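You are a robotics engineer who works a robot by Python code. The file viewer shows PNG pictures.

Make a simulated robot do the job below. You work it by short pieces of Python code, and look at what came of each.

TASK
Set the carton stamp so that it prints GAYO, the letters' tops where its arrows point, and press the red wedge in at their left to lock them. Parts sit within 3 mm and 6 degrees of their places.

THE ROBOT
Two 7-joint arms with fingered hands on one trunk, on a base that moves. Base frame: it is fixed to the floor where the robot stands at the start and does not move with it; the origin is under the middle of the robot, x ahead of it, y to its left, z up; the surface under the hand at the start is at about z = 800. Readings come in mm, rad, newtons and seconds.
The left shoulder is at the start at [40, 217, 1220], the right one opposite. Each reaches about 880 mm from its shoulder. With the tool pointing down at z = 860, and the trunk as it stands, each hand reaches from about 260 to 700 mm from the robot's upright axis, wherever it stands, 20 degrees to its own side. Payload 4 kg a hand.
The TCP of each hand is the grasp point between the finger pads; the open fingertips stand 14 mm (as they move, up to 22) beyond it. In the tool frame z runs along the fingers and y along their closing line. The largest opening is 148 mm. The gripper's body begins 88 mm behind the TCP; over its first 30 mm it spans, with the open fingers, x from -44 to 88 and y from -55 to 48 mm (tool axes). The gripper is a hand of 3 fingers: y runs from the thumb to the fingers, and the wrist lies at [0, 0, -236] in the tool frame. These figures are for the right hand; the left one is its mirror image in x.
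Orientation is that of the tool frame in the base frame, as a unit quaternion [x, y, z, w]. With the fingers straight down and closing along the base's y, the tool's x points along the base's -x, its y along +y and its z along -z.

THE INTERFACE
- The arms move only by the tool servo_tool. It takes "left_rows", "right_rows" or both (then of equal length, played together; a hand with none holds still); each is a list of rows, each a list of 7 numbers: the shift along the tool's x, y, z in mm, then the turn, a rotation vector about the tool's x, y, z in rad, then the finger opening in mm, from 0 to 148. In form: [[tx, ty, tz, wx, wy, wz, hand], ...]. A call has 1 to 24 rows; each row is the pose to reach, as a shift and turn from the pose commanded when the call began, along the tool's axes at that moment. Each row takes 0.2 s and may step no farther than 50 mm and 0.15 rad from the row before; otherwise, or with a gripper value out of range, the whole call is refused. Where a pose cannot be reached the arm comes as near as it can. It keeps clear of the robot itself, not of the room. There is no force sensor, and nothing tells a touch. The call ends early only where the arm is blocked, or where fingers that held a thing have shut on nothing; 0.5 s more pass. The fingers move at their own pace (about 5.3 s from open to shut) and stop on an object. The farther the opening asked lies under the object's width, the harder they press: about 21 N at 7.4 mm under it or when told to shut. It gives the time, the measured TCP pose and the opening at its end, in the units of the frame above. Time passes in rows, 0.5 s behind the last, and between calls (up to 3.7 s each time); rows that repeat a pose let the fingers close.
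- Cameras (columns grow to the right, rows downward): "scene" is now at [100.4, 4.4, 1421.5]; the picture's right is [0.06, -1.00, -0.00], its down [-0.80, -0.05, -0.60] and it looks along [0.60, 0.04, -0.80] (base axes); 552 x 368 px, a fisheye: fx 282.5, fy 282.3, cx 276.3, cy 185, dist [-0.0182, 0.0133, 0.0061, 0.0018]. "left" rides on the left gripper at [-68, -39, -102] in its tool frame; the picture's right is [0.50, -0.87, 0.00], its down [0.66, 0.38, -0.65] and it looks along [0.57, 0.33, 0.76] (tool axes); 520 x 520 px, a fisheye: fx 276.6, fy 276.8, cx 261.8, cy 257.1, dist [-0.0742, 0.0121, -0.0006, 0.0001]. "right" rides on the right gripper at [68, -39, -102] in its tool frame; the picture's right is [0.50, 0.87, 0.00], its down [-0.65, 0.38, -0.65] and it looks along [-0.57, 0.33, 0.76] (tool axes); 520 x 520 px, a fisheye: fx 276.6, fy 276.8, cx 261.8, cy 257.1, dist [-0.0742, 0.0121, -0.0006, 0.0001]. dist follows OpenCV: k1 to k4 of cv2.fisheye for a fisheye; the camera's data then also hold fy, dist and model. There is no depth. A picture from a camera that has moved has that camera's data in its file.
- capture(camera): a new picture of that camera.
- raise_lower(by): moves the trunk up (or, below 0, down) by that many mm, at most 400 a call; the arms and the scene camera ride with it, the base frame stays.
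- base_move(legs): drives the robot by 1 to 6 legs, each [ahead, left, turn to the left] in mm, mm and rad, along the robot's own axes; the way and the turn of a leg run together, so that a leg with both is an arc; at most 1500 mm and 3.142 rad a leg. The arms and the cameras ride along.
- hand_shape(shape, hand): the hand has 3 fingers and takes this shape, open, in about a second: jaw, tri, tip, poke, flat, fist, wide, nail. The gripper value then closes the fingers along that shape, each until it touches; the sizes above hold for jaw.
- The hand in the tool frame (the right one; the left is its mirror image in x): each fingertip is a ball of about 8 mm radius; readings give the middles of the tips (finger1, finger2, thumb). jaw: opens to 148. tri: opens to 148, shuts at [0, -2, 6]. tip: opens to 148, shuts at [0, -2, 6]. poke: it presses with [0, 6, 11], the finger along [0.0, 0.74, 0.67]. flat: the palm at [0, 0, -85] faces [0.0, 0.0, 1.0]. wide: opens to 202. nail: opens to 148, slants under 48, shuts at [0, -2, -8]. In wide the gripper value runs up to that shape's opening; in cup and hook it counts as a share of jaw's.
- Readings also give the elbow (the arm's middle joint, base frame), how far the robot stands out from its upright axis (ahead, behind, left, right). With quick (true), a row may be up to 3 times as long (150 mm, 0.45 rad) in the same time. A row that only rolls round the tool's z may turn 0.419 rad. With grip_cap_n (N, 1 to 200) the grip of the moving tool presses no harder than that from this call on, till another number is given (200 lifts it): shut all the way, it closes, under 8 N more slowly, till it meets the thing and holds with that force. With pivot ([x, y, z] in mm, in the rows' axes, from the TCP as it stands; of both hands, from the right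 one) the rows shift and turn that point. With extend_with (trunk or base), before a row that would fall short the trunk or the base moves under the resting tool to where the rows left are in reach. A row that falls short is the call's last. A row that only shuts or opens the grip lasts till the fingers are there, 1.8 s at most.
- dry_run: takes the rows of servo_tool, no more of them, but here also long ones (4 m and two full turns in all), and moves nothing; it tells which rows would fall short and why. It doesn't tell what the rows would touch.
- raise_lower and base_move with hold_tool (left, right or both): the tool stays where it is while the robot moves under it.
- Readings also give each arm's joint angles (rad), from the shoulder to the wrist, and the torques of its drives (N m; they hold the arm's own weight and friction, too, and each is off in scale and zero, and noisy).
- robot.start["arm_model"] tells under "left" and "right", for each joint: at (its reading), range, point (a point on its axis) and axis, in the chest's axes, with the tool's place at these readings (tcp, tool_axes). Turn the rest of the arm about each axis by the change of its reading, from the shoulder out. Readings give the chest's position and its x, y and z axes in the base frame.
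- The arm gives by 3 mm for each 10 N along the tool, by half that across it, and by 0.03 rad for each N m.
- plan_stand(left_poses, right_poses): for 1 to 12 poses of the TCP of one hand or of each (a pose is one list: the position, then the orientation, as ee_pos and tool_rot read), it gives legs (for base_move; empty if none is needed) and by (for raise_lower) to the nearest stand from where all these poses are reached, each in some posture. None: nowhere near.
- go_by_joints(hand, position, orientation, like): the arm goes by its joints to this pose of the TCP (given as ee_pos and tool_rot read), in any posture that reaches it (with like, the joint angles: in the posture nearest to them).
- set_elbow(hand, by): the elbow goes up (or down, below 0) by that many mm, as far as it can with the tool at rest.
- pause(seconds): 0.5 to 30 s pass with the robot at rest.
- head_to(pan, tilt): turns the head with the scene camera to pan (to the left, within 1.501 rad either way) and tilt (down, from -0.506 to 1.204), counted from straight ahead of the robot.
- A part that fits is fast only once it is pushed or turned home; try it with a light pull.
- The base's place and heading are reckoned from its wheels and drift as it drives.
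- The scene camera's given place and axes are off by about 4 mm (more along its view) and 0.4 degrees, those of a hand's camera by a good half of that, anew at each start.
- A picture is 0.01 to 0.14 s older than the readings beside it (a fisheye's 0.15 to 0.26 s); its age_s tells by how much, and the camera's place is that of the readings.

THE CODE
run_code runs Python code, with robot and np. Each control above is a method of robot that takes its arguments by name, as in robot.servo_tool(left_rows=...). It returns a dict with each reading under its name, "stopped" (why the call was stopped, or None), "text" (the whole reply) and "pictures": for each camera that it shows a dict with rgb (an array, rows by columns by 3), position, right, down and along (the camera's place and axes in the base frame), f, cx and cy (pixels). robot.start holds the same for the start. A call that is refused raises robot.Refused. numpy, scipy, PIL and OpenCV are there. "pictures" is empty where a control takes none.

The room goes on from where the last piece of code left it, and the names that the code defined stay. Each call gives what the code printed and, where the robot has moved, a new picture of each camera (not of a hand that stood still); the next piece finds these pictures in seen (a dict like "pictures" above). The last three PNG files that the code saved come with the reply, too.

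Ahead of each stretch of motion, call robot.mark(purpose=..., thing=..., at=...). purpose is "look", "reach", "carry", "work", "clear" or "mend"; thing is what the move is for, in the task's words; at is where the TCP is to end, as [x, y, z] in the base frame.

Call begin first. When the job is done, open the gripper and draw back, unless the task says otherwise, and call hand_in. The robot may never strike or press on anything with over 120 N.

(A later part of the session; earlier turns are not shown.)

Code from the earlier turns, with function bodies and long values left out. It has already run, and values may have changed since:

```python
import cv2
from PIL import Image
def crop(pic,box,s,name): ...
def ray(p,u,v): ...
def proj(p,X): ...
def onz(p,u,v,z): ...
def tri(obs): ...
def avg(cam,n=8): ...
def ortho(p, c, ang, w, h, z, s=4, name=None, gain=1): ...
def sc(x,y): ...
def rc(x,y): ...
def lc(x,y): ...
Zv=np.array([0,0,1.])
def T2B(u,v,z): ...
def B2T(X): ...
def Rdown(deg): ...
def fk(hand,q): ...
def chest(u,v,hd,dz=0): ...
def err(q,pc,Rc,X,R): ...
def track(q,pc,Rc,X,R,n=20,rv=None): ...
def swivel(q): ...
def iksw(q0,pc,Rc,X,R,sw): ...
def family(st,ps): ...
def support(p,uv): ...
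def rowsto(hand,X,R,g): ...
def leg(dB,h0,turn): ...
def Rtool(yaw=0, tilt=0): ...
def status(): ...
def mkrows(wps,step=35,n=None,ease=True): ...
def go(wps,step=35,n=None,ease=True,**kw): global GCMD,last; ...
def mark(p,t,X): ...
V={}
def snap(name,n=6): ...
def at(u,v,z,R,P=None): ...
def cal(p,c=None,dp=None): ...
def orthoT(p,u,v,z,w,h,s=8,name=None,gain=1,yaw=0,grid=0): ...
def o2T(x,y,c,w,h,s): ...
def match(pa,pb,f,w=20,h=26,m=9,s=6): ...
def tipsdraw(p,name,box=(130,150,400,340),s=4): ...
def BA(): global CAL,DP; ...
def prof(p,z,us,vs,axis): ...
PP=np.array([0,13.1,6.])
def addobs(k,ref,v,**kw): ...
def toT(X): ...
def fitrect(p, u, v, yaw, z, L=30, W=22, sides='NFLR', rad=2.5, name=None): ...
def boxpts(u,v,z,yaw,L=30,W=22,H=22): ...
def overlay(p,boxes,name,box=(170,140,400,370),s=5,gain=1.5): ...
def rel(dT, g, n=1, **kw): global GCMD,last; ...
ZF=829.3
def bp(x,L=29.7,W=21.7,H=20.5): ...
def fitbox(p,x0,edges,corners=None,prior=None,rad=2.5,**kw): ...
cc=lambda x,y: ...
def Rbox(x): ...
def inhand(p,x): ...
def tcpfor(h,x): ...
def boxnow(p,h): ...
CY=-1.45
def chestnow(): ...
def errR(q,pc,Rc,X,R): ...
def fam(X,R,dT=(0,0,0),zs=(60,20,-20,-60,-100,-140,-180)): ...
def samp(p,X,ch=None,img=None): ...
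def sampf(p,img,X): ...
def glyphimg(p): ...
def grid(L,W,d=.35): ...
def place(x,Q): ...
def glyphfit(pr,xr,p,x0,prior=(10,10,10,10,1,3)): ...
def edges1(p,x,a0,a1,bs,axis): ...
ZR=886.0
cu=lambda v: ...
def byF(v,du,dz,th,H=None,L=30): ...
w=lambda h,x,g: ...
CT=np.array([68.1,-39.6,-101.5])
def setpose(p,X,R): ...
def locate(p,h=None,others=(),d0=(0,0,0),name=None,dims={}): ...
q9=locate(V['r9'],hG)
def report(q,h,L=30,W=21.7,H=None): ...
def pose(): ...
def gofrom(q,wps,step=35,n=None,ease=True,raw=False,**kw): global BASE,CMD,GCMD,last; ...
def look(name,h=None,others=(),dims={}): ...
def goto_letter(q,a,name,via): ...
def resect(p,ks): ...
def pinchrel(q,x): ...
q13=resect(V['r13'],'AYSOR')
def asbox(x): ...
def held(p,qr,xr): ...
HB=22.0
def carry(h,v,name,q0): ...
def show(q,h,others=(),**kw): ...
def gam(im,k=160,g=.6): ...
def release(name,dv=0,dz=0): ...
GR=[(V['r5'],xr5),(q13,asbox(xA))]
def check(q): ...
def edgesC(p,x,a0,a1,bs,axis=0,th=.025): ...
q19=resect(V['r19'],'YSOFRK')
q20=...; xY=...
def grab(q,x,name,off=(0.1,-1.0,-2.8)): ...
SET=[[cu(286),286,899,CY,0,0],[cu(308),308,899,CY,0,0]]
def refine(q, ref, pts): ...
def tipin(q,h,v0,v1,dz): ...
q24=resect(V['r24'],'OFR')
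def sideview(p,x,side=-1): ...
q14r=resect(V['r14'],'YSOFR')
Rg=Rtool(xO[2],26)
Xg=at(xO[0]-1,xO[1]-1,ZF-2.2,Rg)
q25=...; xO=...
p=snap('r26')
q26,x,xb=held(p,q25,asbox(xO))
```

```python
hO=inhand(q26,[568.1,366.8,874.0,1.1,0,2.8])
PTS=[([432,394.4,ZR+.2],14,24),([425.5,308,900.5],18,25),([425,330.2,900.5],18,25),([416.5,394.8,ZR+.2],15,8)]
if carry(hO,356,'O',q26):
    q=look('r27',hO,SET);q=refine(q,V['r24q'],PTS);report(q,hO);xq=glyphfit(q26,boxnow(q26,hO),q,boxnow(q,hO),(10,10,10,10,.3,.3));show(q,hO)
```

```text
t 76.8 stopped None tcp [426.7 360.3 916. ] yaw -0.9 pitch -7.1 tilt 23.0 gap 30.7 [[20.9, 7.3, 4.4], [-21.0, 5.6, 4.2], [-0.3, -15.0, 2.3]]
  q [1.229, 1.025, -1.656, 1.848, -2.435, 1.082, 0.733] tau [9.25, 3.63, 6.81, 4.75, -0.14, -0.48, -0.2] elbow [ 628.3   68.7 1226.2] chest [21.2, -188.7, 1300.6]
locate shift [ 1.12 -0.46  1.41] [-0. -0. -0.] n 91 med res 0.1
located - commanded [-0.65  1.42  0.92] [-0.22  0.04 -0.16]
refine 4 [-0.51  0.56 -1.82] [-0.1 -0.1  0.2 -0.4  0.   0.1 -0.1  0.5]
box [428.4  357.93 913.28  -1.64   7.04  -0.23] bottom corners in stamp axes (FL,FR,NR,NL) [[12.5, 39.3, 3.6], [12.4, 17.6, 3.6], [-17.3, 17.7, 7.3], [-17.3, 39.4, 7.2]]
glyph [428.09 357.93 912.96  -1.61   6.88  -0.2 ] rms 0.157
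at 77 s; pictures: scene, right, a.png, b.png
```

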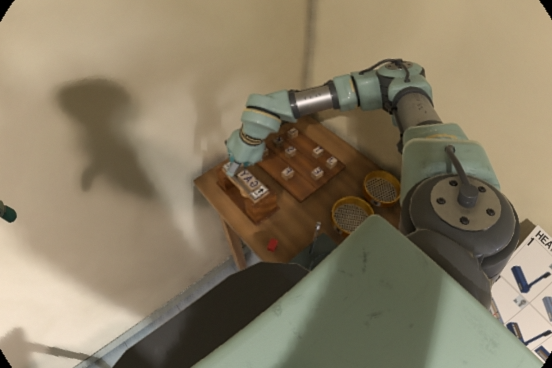

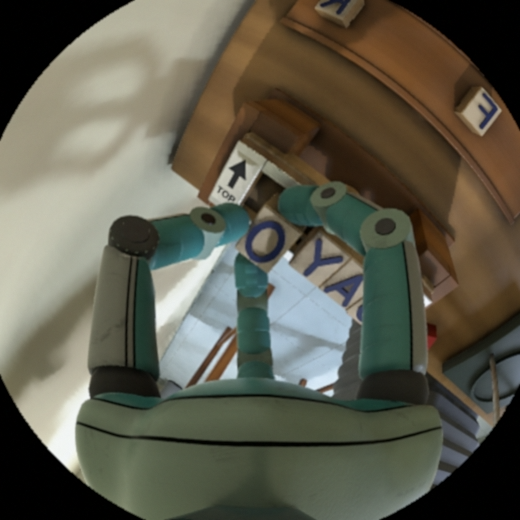

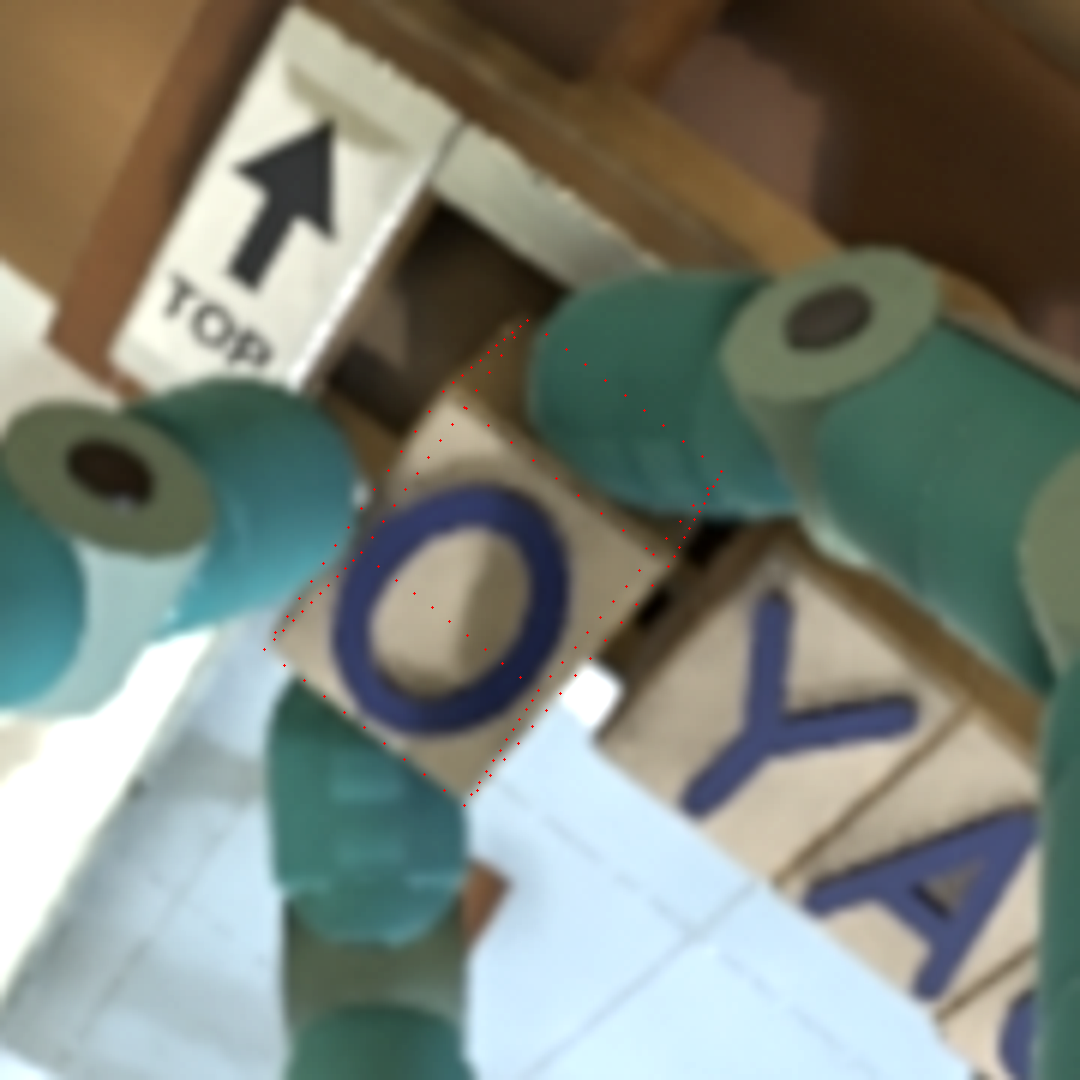

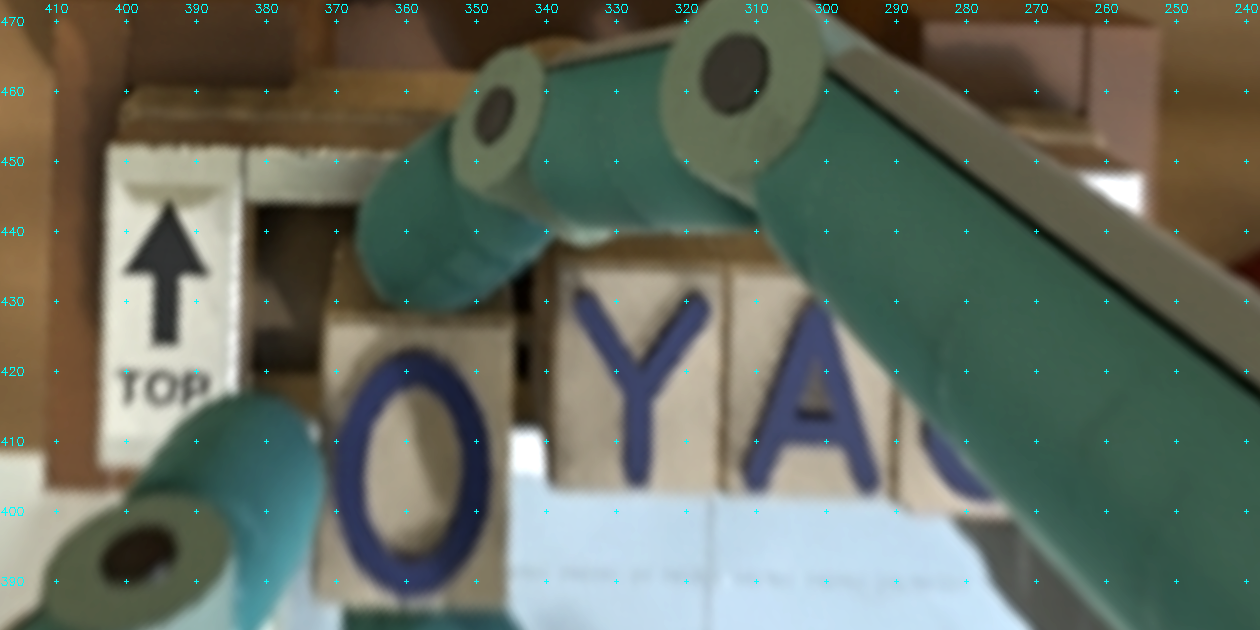

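```python
hO=inhand(q,xq);qp=q;h=hO;v0=355
wps=[w(h,byF(356.3,-2.0,0.5,7),23),w(h,byF(v0,-1.4,-1.9,7),23),w(h,byF(v0,.1,-2.2,6),23),w(h,byF(v0,.3,-2.7,3),23),w(h,byF(v0-.3,.4,-3.3,0),23),w(h,byF(353,0,-4.6,0),23),w(h,byF(351,0,-5.2,0),23),w(h,byF(349.5,0,-5.8,0),23)]
if gofrom(q,wps,raw=True):
    q=look('r28',hO,SET);q=refine(q,V['r24q'],PTS);report(q,hO);glyphfit(qp,boxnow(qp,hO),q,boxnow(q,hO),(10,10,10,10,2,2));show(q,hO)
```

```text
t 78.7 stopped None tcp [426.4 353.3 908.2] yaw -0.8 pitch -0.3 tilt 23.6 gap 30.2 [[21.0, 5.9, 4.5], [-20.4, 4.7, 3.6], [-0.3, -15.0, 2.3]]
  q [1.236, 0.984, -1.703, 1.897, -2.62, 1.216, 0.794] tau [8.09, 4.28, 5.64, 5.03, 0.19, 0.11, -0.23] elbow [ 622.3   81.9 1220.7] chest [21.2, -188.3, 1300.6]
locate shift [ 0.91 -0.85  0.3 ] [ 0.  0. -0.] n 89 med res 0.1
located - commanded [0.05 0.89 3.04] [ 0.43  0.04 -0.07]
refine 3 [-0.76  0.91 -2.45] [-0.2  0.   0.1 -0.2  0.1  0.2]
box [427.89 351.3  902.77  -1.52   0.05   0.42] bottom corners in stamp axes (FL,FR,NR,NL) [[14.9, 32.9, -5.2], [14.9, 11.2, -5.3], [-15.1, 11.2, -5.3], [-15.1, 32.9, -5.1]]
glyph [427.43 351.73 902.61  -2.02  -0.5   -0.96] rms 0.123
at 79 s; pictures: scene, right, a.png, b.png
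```

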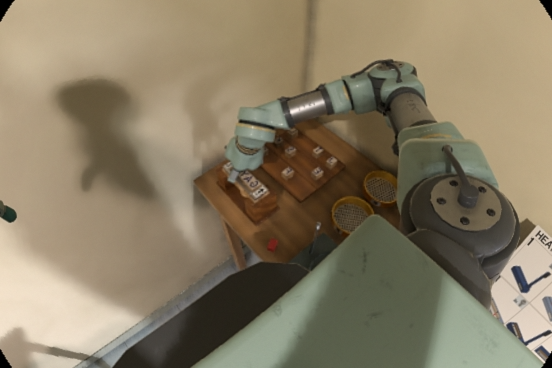

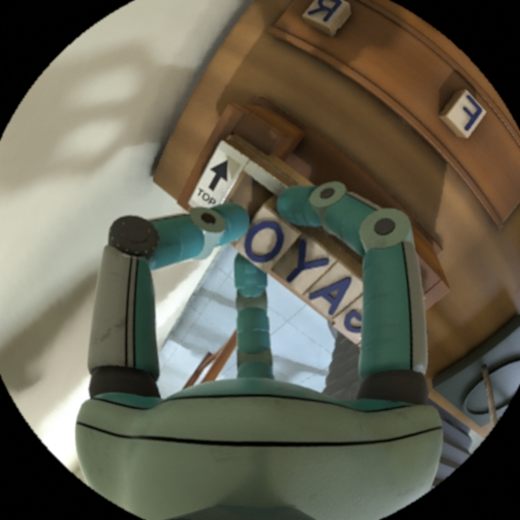

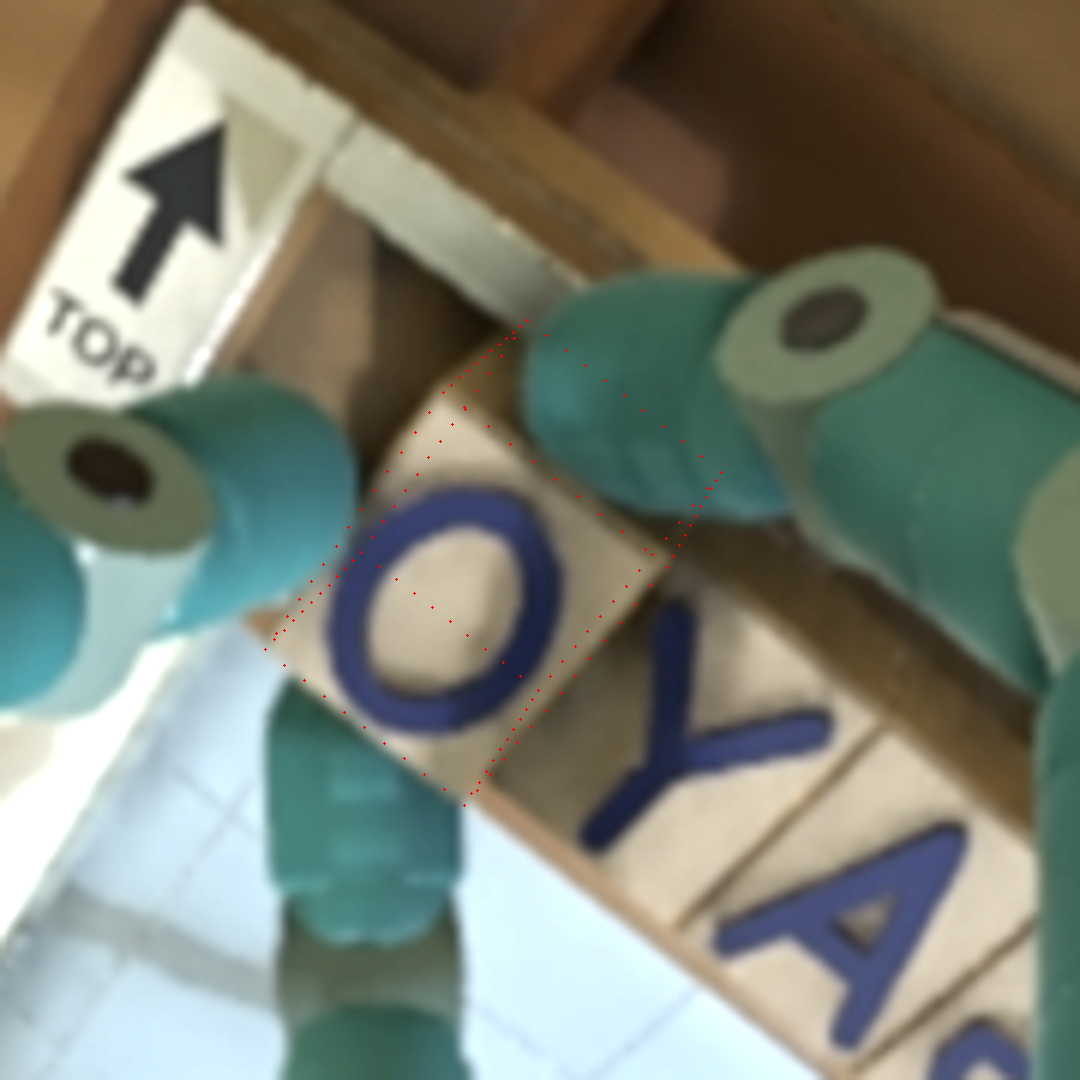

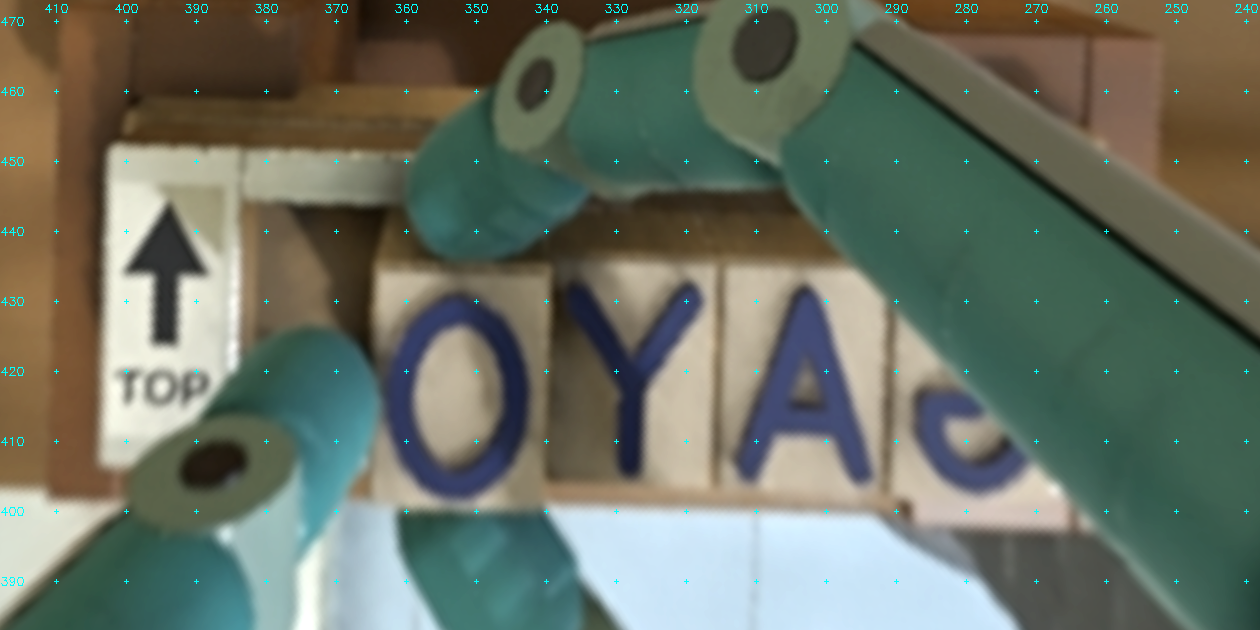

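```python
release('letter O',0.8,0)
SET.append([cu(352),352,899,CY,0,0]);GR.append((q25,asbox(xO)))
q=look('r29',None,SET);q=refine(q,V['r24q'],PTS);V['r29q']=q;xs=check(q);show(q,None)
Image.fromarray(gam(orthoT(cal(q),427,335,899,130,54,10,None,1,grid=5),220,.8)).save('c.png')
```

```text
t 80.8 stopped None tcp [426.6 351.9 935. ] yaw -0.7 pitch -0.1 tilt 23.5 gap 51.5 [[28.8, 16.9, 6.0], [-28.5, 15.7, 5.9], [0.5, -33.5, 6.3]]
  q [1.29, 1.007, -1.691, 1.943, -2.587, 1.276, 0.759] tau [9.72, 3.6, 7.01, 4.44, -0.04, -0.26, -0.28] elbow [ 628.    77.8 1237.9] chest [21.0, -188.7, 1300.6]
locate shift [ 0.76 -0.98 -2.17] [ 0. -0. -0.] n 113 med res 0.2
located - commanded [-0.18 -1.03 -0.16] [ 0.31 -0.1  -0.05]
refine 2 [-0.17  0.26 -0.48] [-0.  0.  0. -0.]
glyph [424.88 285.   896.66  -1.9   -0.    -0.01] rms 0.458
glyph [426.18 307.49 897.66  -1.2   -0.01  -0.  ] rms 0.188
glyph [427.07 329.89 897.67  -1.6   -0.01  -0.  ] rms 0.22
glyph [427.16 352.4  898.11  -2.09  -0.01  -0.  ] rms 0.195
at 81 s; pictures: scene, right, a.png, b.png, c.png
```

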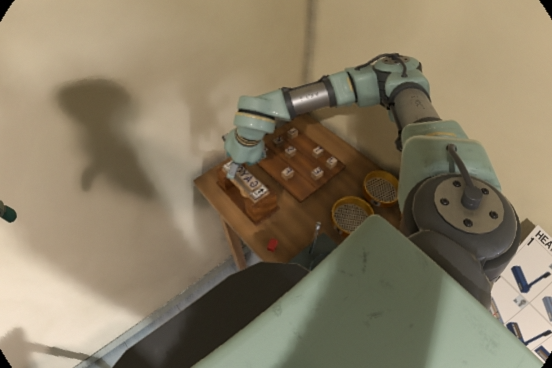

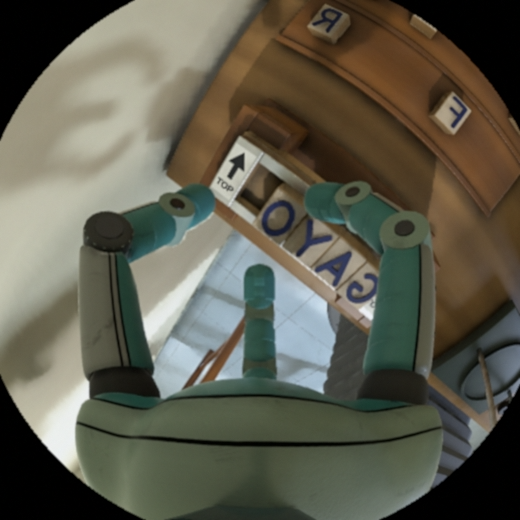

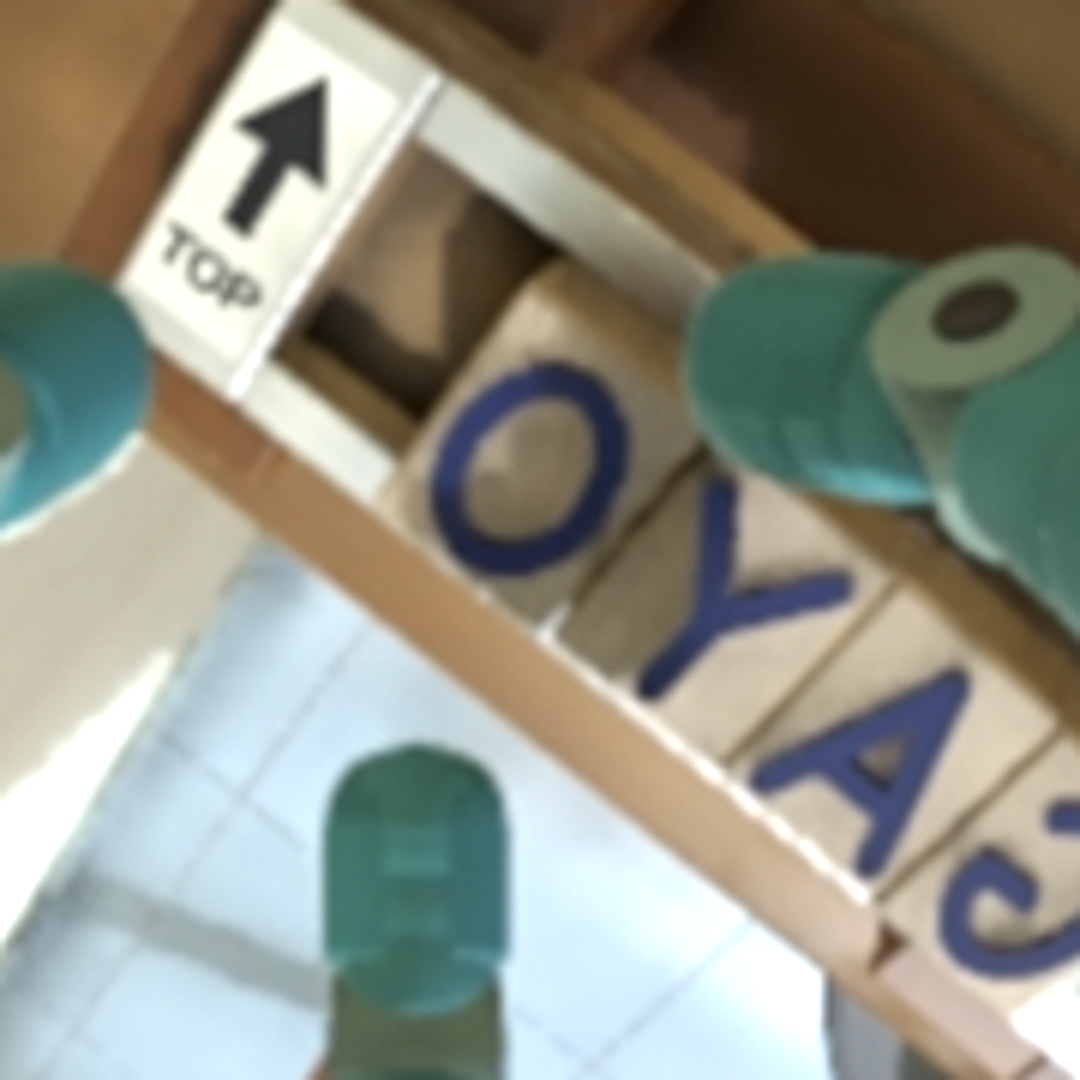

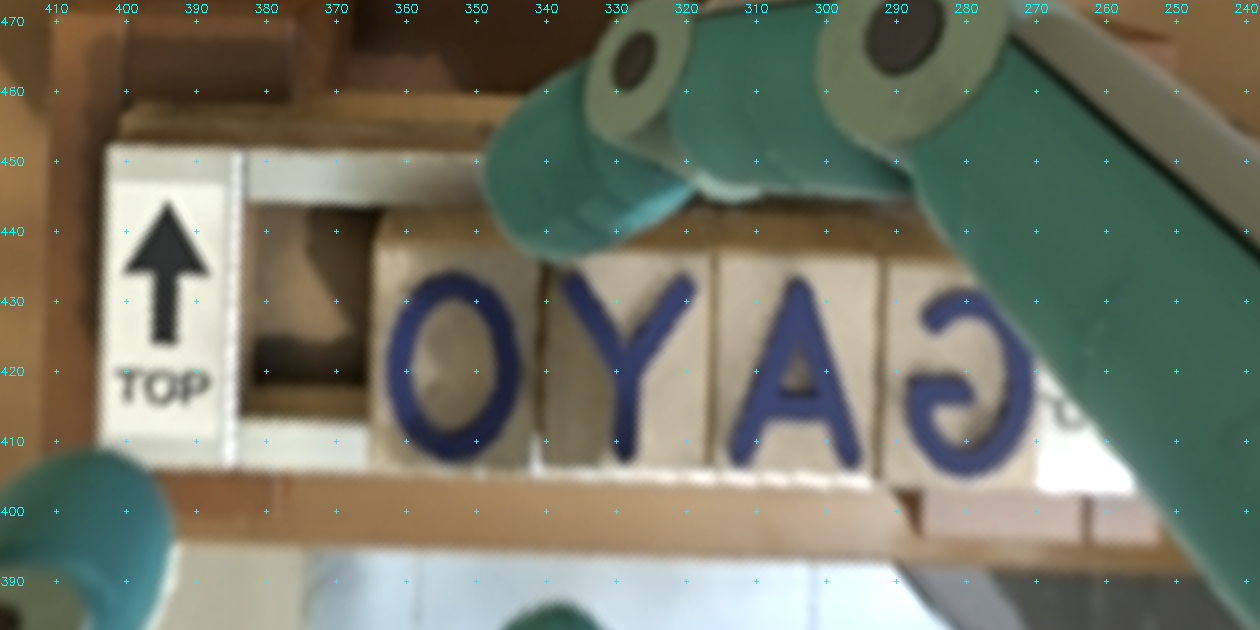

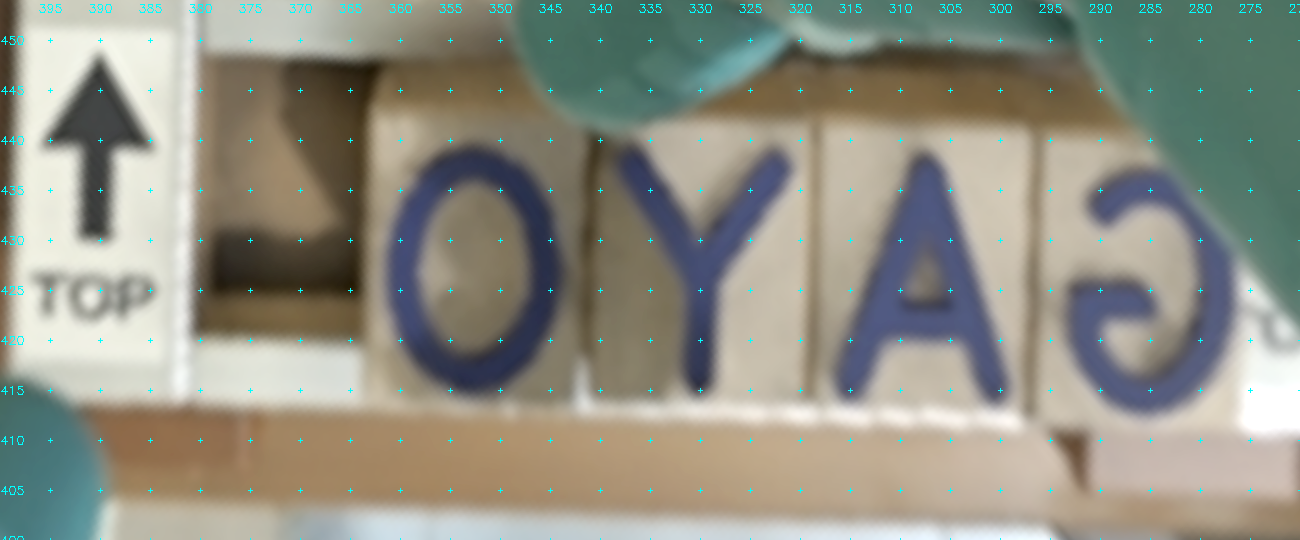

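```python
S3=avg('scene');crop(S3,(240,190,360,290),9,'a.png')
crop(V['r19'],(330,290,520,450),6,'b.png')
for n,c in (('S3',S3),('r19',cal(q19)),('r9',cal(q9)),('r2',cal(V['r2']))):
    print(n,proj(c,T2B(426,65,982)).round(),proj(c,T2B(426,65,812)).round(),'wedge',proj(c,T2B(372.1,154.7,817)).round(1))
crop(V['r9'],(400,240,520,460),5,'c.png')
```

```text
S3 [321. 226.] [312. 257.] wedge [273.7 246.6]
r19 [435. 492.] [435. 364.] wedge [356.  361.2]
r9 [495. 458.] [466. 316.] wedge [381.5 311. ]
r2 [452. 347.] [408. 253.] wedge [346.9 257.5]
at 81 s; pictures: a.png, b.png, c.png
```

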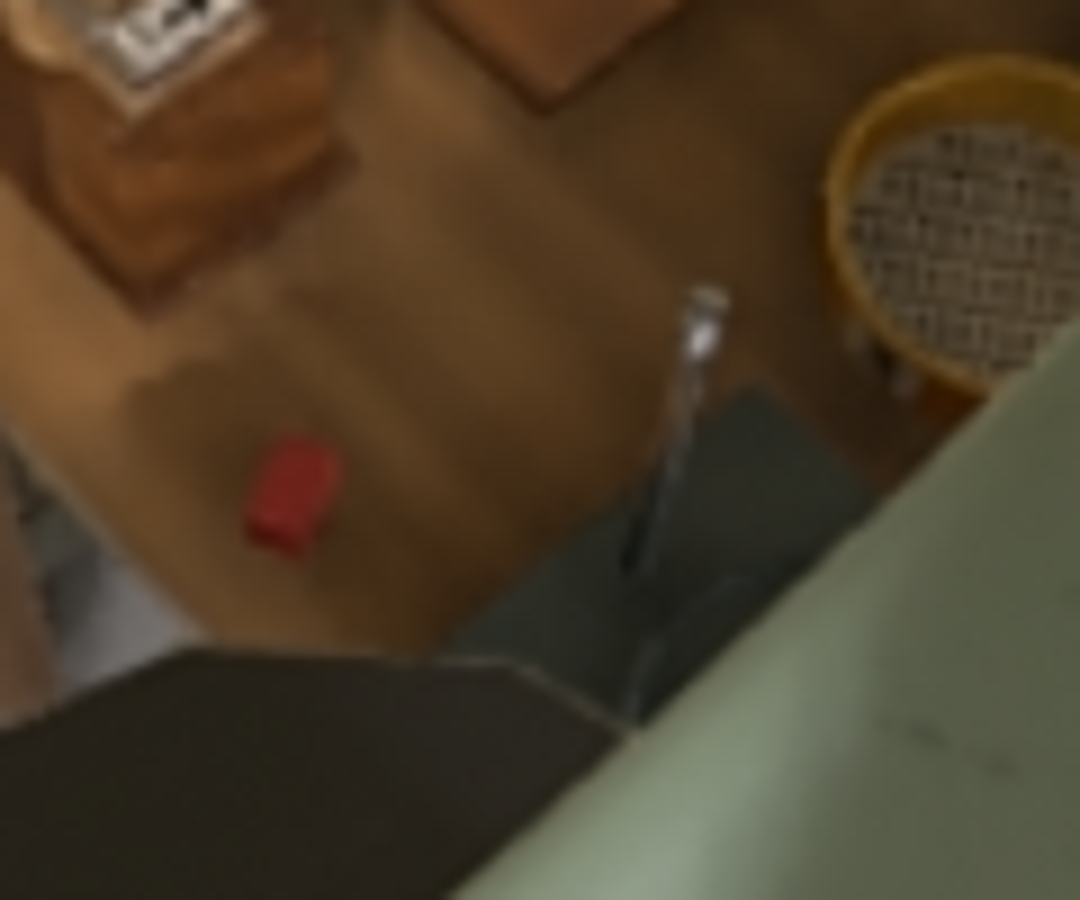

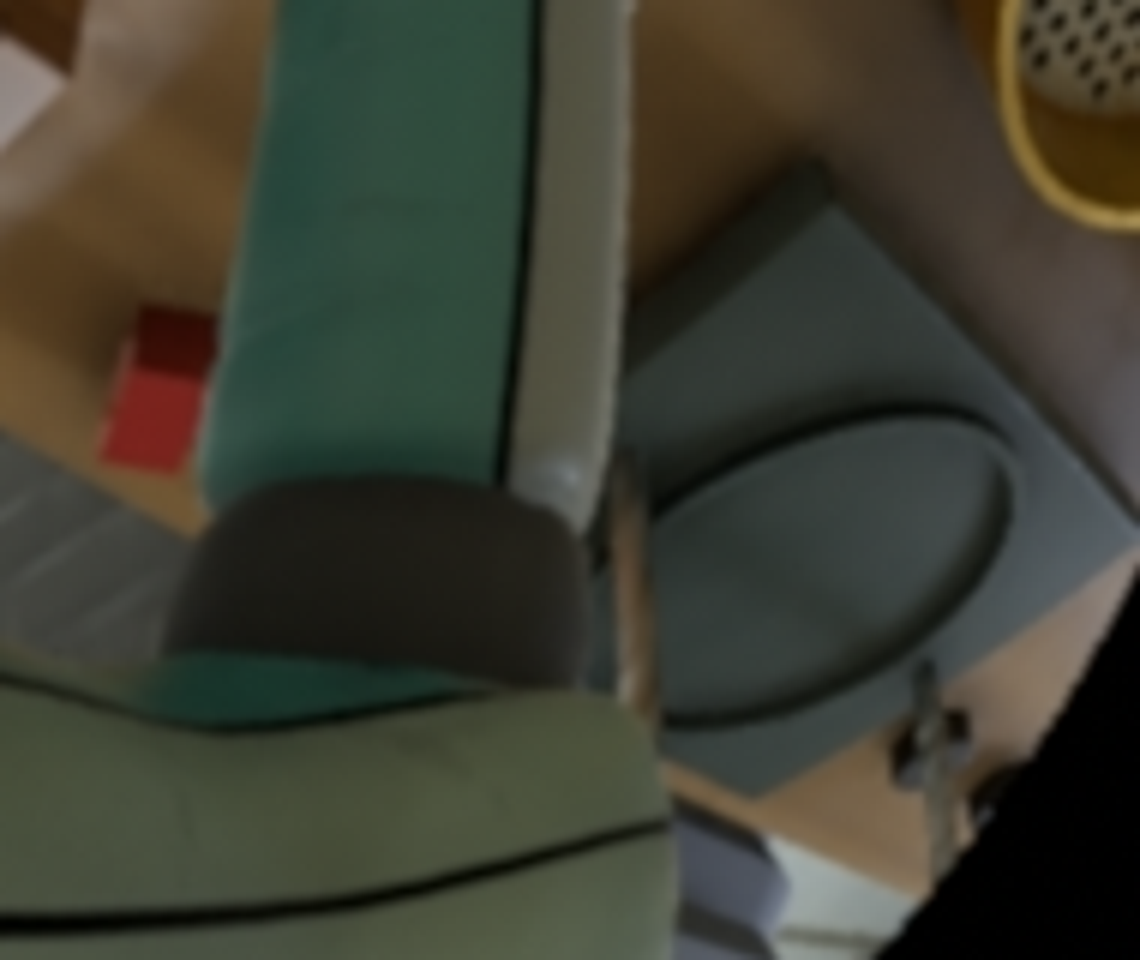

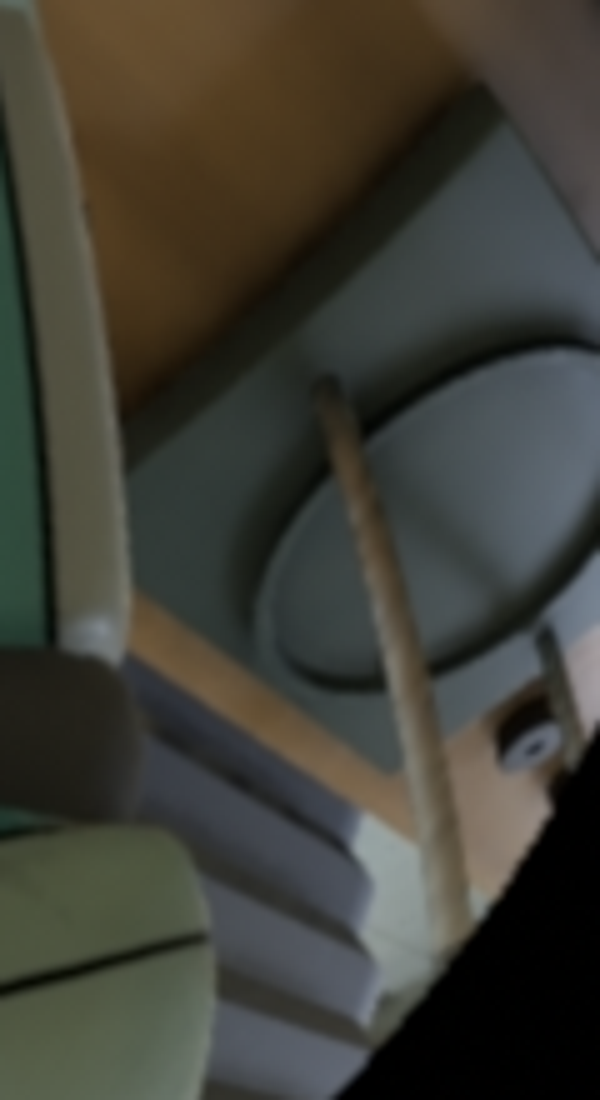

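```python
Rw=Rtool(27,0);Xw=at(371.7,156.5,848,Rw)
mark('reach','red wedge',at(371.7,156.5,814,Rw))
if gofrom(q,[(T2B(400,260,945),Rtool(14,8),50),(Xw+T2B(3,8,70),Rtool(25,0),50),(Xw,Rw,50)],step=24):
    p=snap('r30');pw=setpose(p,(p['X']+p['position']-p['R'].apply(CT))/2,p['R']);print(B2T(pw['X']),B2T(CMD[0]),B2T(cal(pw)['position']))
    overlay(pw,[bp([371.7,156.5,816,27,0,0],L=30,W=18.5,H=15)],'a.png',(220,150,340,270),9,1.7)
    orthoT(cal(pw),375,158,816,70,70,14,'b.png',1.7,grid=5)
```

```text
t 83.9 stopped None tcp [365.3 168.4 855.4] yaw 27.2 pitch 0.1 tilt -0.1 gap 51.5 [[28.8, 16.9, 6.0], [-28.5, 15.7, 5.9], [0.5, -33.5, 6.3]]
  q [1.237, 0.923, -1.948, 2.182, -2.546, 1.412, 0.508] tau [7.99, 3.62, 5.12, 5.92, 0.04, -0.18, -0.22] elbow [ 608.1   91.8 1210.6] chest [20.7, -188.7, 1300.3]
[366.  168.8 855.8] [365.8 168.2 854. ] [410.7 235.8 960.2]
at 84 s; pictures: scene, right, a.png, b.png
```

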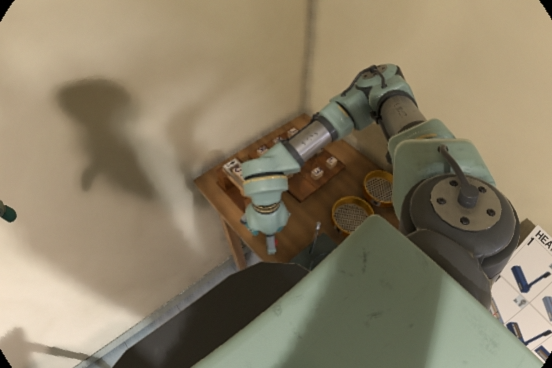

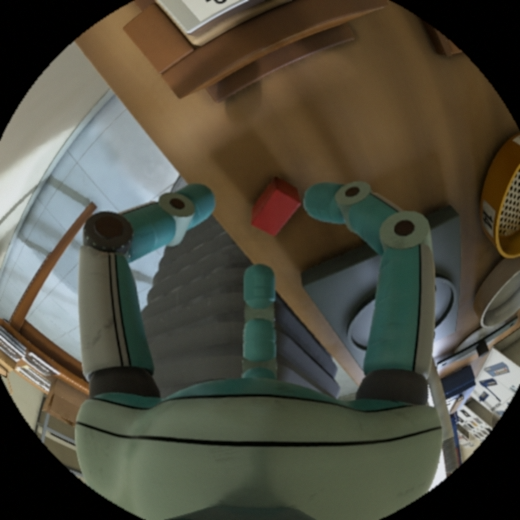

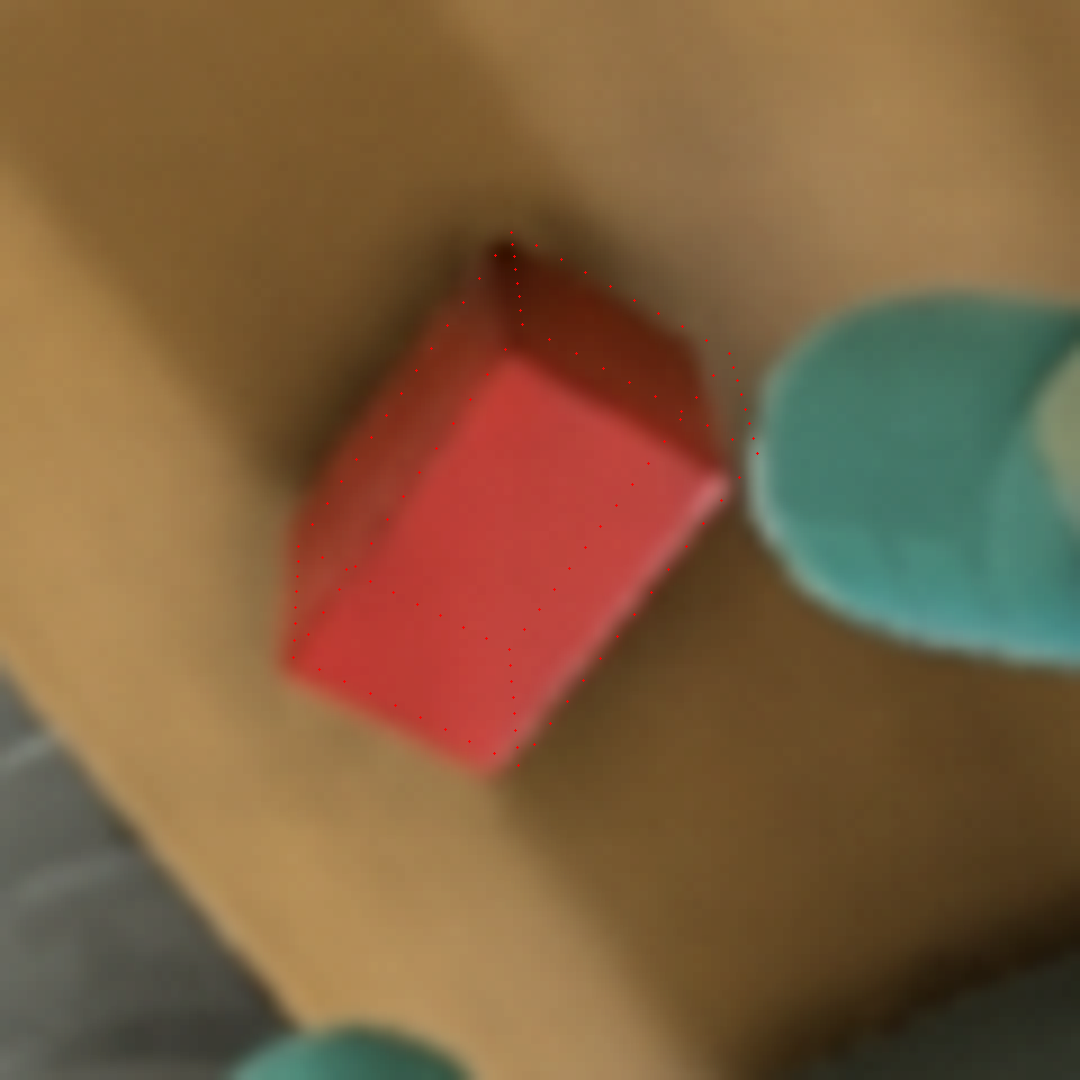

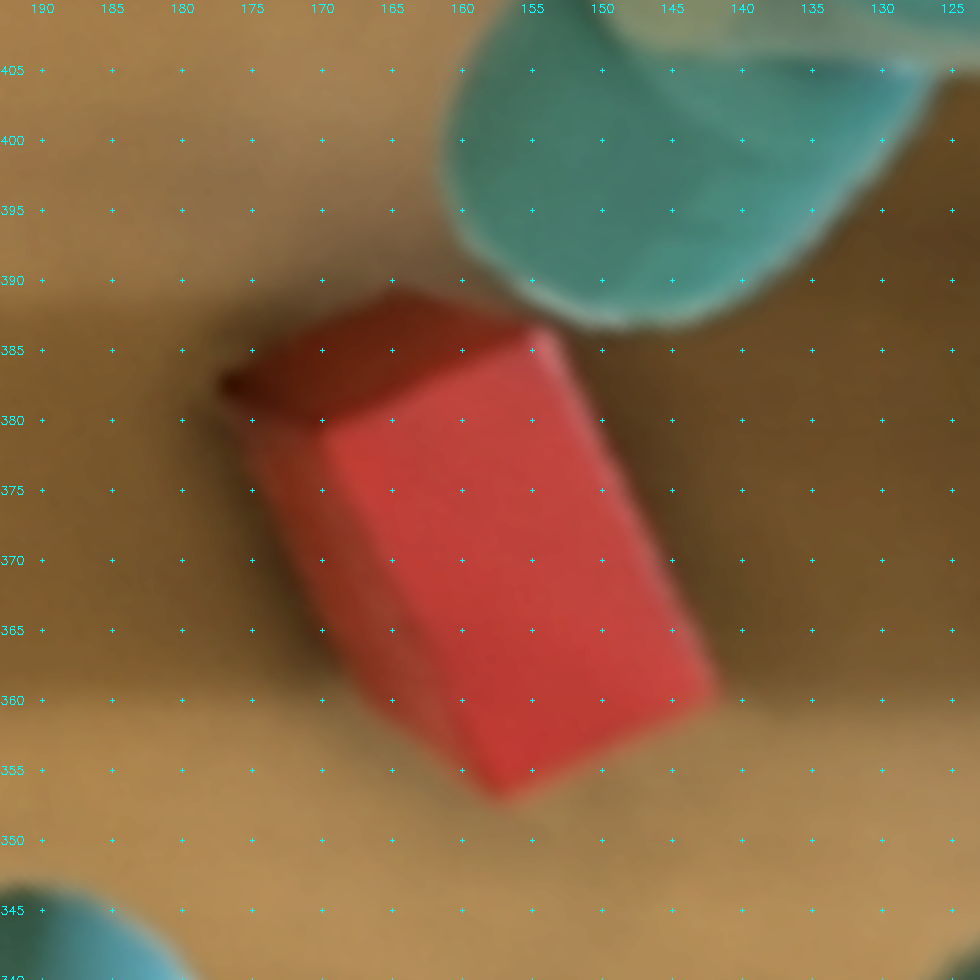

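```python
WD=dict(L=29.5,W=17.6,H=17.5)
Rw=Rtool(25,0);Xw=at(370.3,156.8,816.5,Rw)
WE=[(0,1,.1,.9),(1,2,.1,.9),(2,3,.1,.9),(3,0,.4,.9),(4,5,.15,.85),(1,5,.15,.85),(3,7,.15,.85),(7,4,.1,.6)]
xw0=fitbox(pw,[370.3,156.8,818,25,0,0],WE,prior=[20,20,.01,20,.01,.01],**WD)
if gofrom(pw,[(Xw,Rw,48)],step=10):
    p=snap('r31');q31=setpose(p,(p['X']+p['position']-p['R'].apply(CT)+CMD[0])/3,p['R']);print(B2T(q31['X']),B2T(CMD[0]),B2T(cal(q31)['position']))
    xw=fitbox(q31,xw0,WE,prior=[20,20,.01,20,.01,.01],rad=4,**WD)
    fitbox(q31,xw,WE,prior=[20,20,10,20,.01,.01],**WD);fitbox(pw,xw0,WE,prior=[20,20,10,20,.01,.01],**WD)
    print('pinch rel',toT(q31['X']+q31['R'].apply(PP))-xw[:3])
    overlay(q31,[bp(xw,**WD)]*2,'a.png',(220,170,340,290),9,1.7)
```

```text
box u,v,z,yaw,pitch,roll [370.4 156.9 818.   25.7  -0.    0. ] sd [0.1 0.1 0.  0.4 0.  0. ] rms 0.73 102
t 85.1 stopped None tcp [364.2 167.1 823.2] yaw 25.2 pitch -0.2 tilt -0.0 gap 47.3 [[27.3, 15.5, 4.7], [-28.1, 15.9, 5.9], [-1.0, -31.8, 6.0]]
  q [1.154, 0.897, -1.937, 2.108, -2.583, 1.358, 0.55] tau [7.91, 3.14, 5.49, 5.57, 0.0, -0.21, -0.22] elbow [ 602.4   89.5 1188.5] chest [20.7, -188.8, 1300.3]
[364.9 167.8 823.3] [364.8 168.7 822.5] [412.5 233.4 927.3]
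box u,v,z,yaw,pitch,roll [370.7 158.  818.   24.8  -0.    0. ] sd [0.1 0.  0.  0.3 0.  0. ] rms 0.73 116
box u,v,z,yaw,pitch,roll [370.3 157.  816.5  25.1  -0.    0. ] sd [0.1 0.2 0.4 0.3 0.  0. ] rms 0.71 116
box u,v,z,yaw,pitch,roll [370.4 156.9 817.9  25.7  -0.    0. ] sd [0.2 0.3 0.6 0.4 0.  0. ] rms 0.73 102
pinch rel [-0.29976613 -2.037717   -0.73790458]
at 85 s; pictures: scene, right, a.png
```

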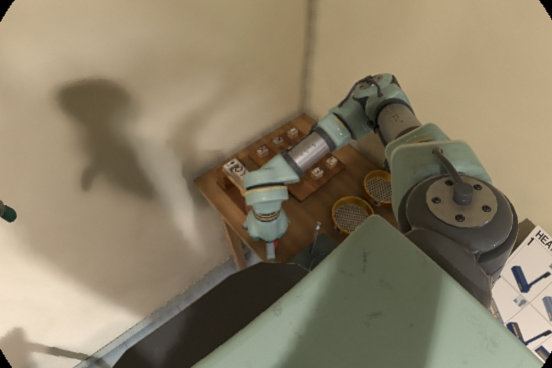

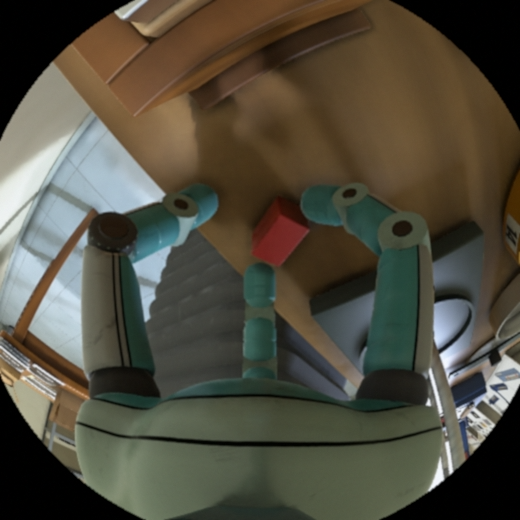

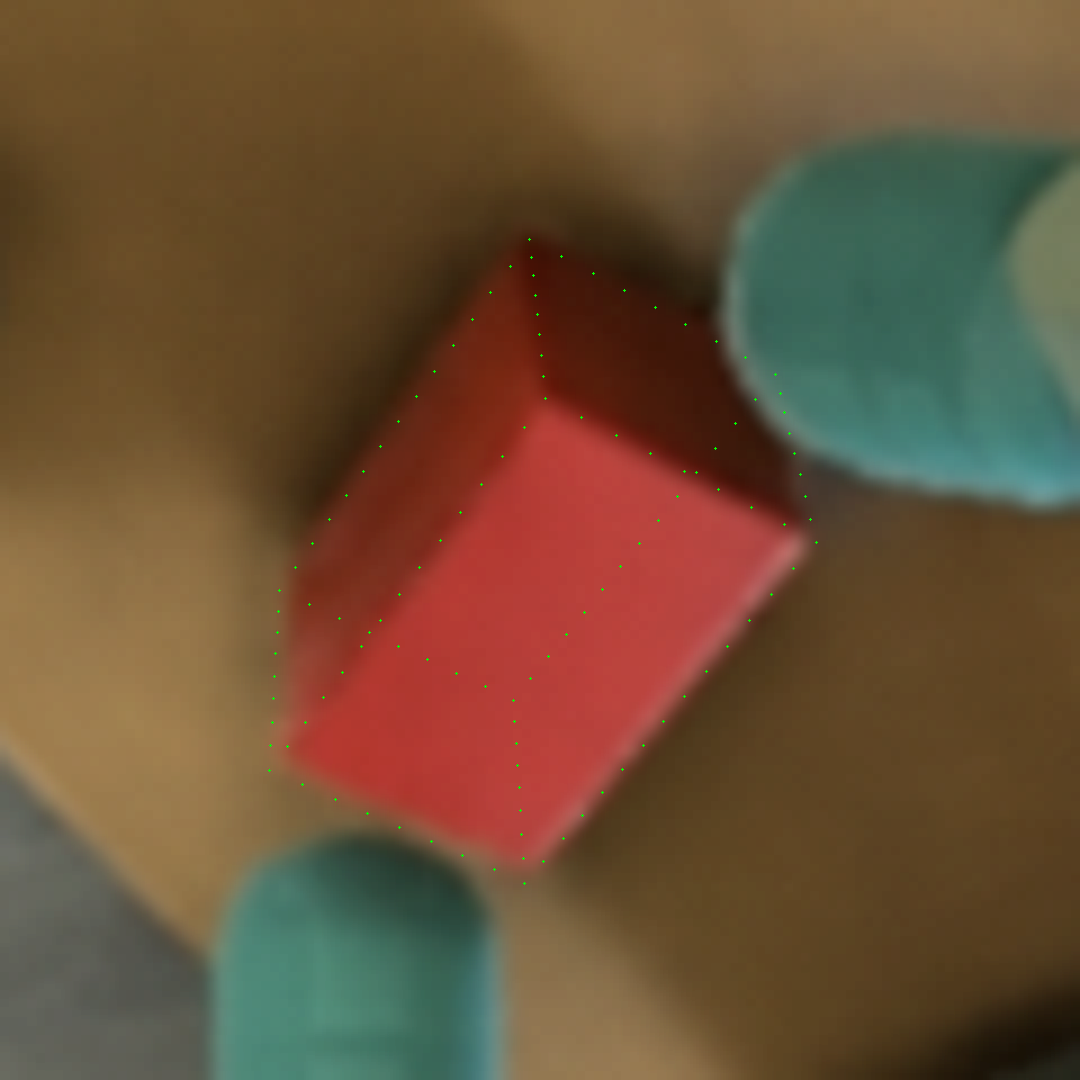

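```python
R=q31['R'];X=q31['X'];X1=at(370.2,157.4,814.8,R)
gofrom(q31,[((X+X1)/2,R,44),(X1,R,39),(X1,R,29),(X1,R,22),(X1,R,22)],raw=True)
mark('carry','red wedge',X1+Zv*40)
gofrom(CMD,[(X1+Zv*h,R,22) for h in (3,10,24,40)],raw=True)
p=snap('r32');q32=setpose(p,*CMD);t=p['tips'];m=toT(q32['X']+q32['R'].apply(t[:2].mean(0)));print(m.round(1))
x0=[m[0],m[1],m[2]+1.5,25,0,0]
overlay(q32,[bp(x0,**WD)]*2,'a.png',(210,160,330,280),9,1.7)
```

```text
t 92.0 stopped None tcp [365.1 168.7 819. ] yaw 25.1 pitch -0.2 tilt -0.0 gap 32.5 [[21.1, 7.7, 3.4], [-19.8, 7.3, 4.8], [0.1, -16.2, 2.5]]
  q [1.147, 0.894, -1.936, 2.096, -2.583, 1.349, 0.55] tau [8.14, 3.6, 5.05, 6.11, 0.09, -0.12, -0.25] elbow [ 601.5   93.5 1188.1] chest [20.7, -188.8, 1300.3]
t 93.3 stopped None tcp [363.7 168.9 860.6] yaw 25.1 pitch -0.2 tilt -0.0 gap 32.4 [[21.1, 7.7, 3.4], [-19.8, 7.3, 4.8], [0.1, -16.2, 2.5]]
  q [1.227, 0.93, -1.918, 2.194, -2.546, 1.433, 0.531] tau [8.59, 3.39, 5.41, 5.92, 0.17, -0.04, -0.29] elbow [ 607.    91.2 1210.3] chest [21.0, -188.8, 1299.8]
[368.4 162.7 856.7]
at 93 s; pictures: scene, right, a.png
```

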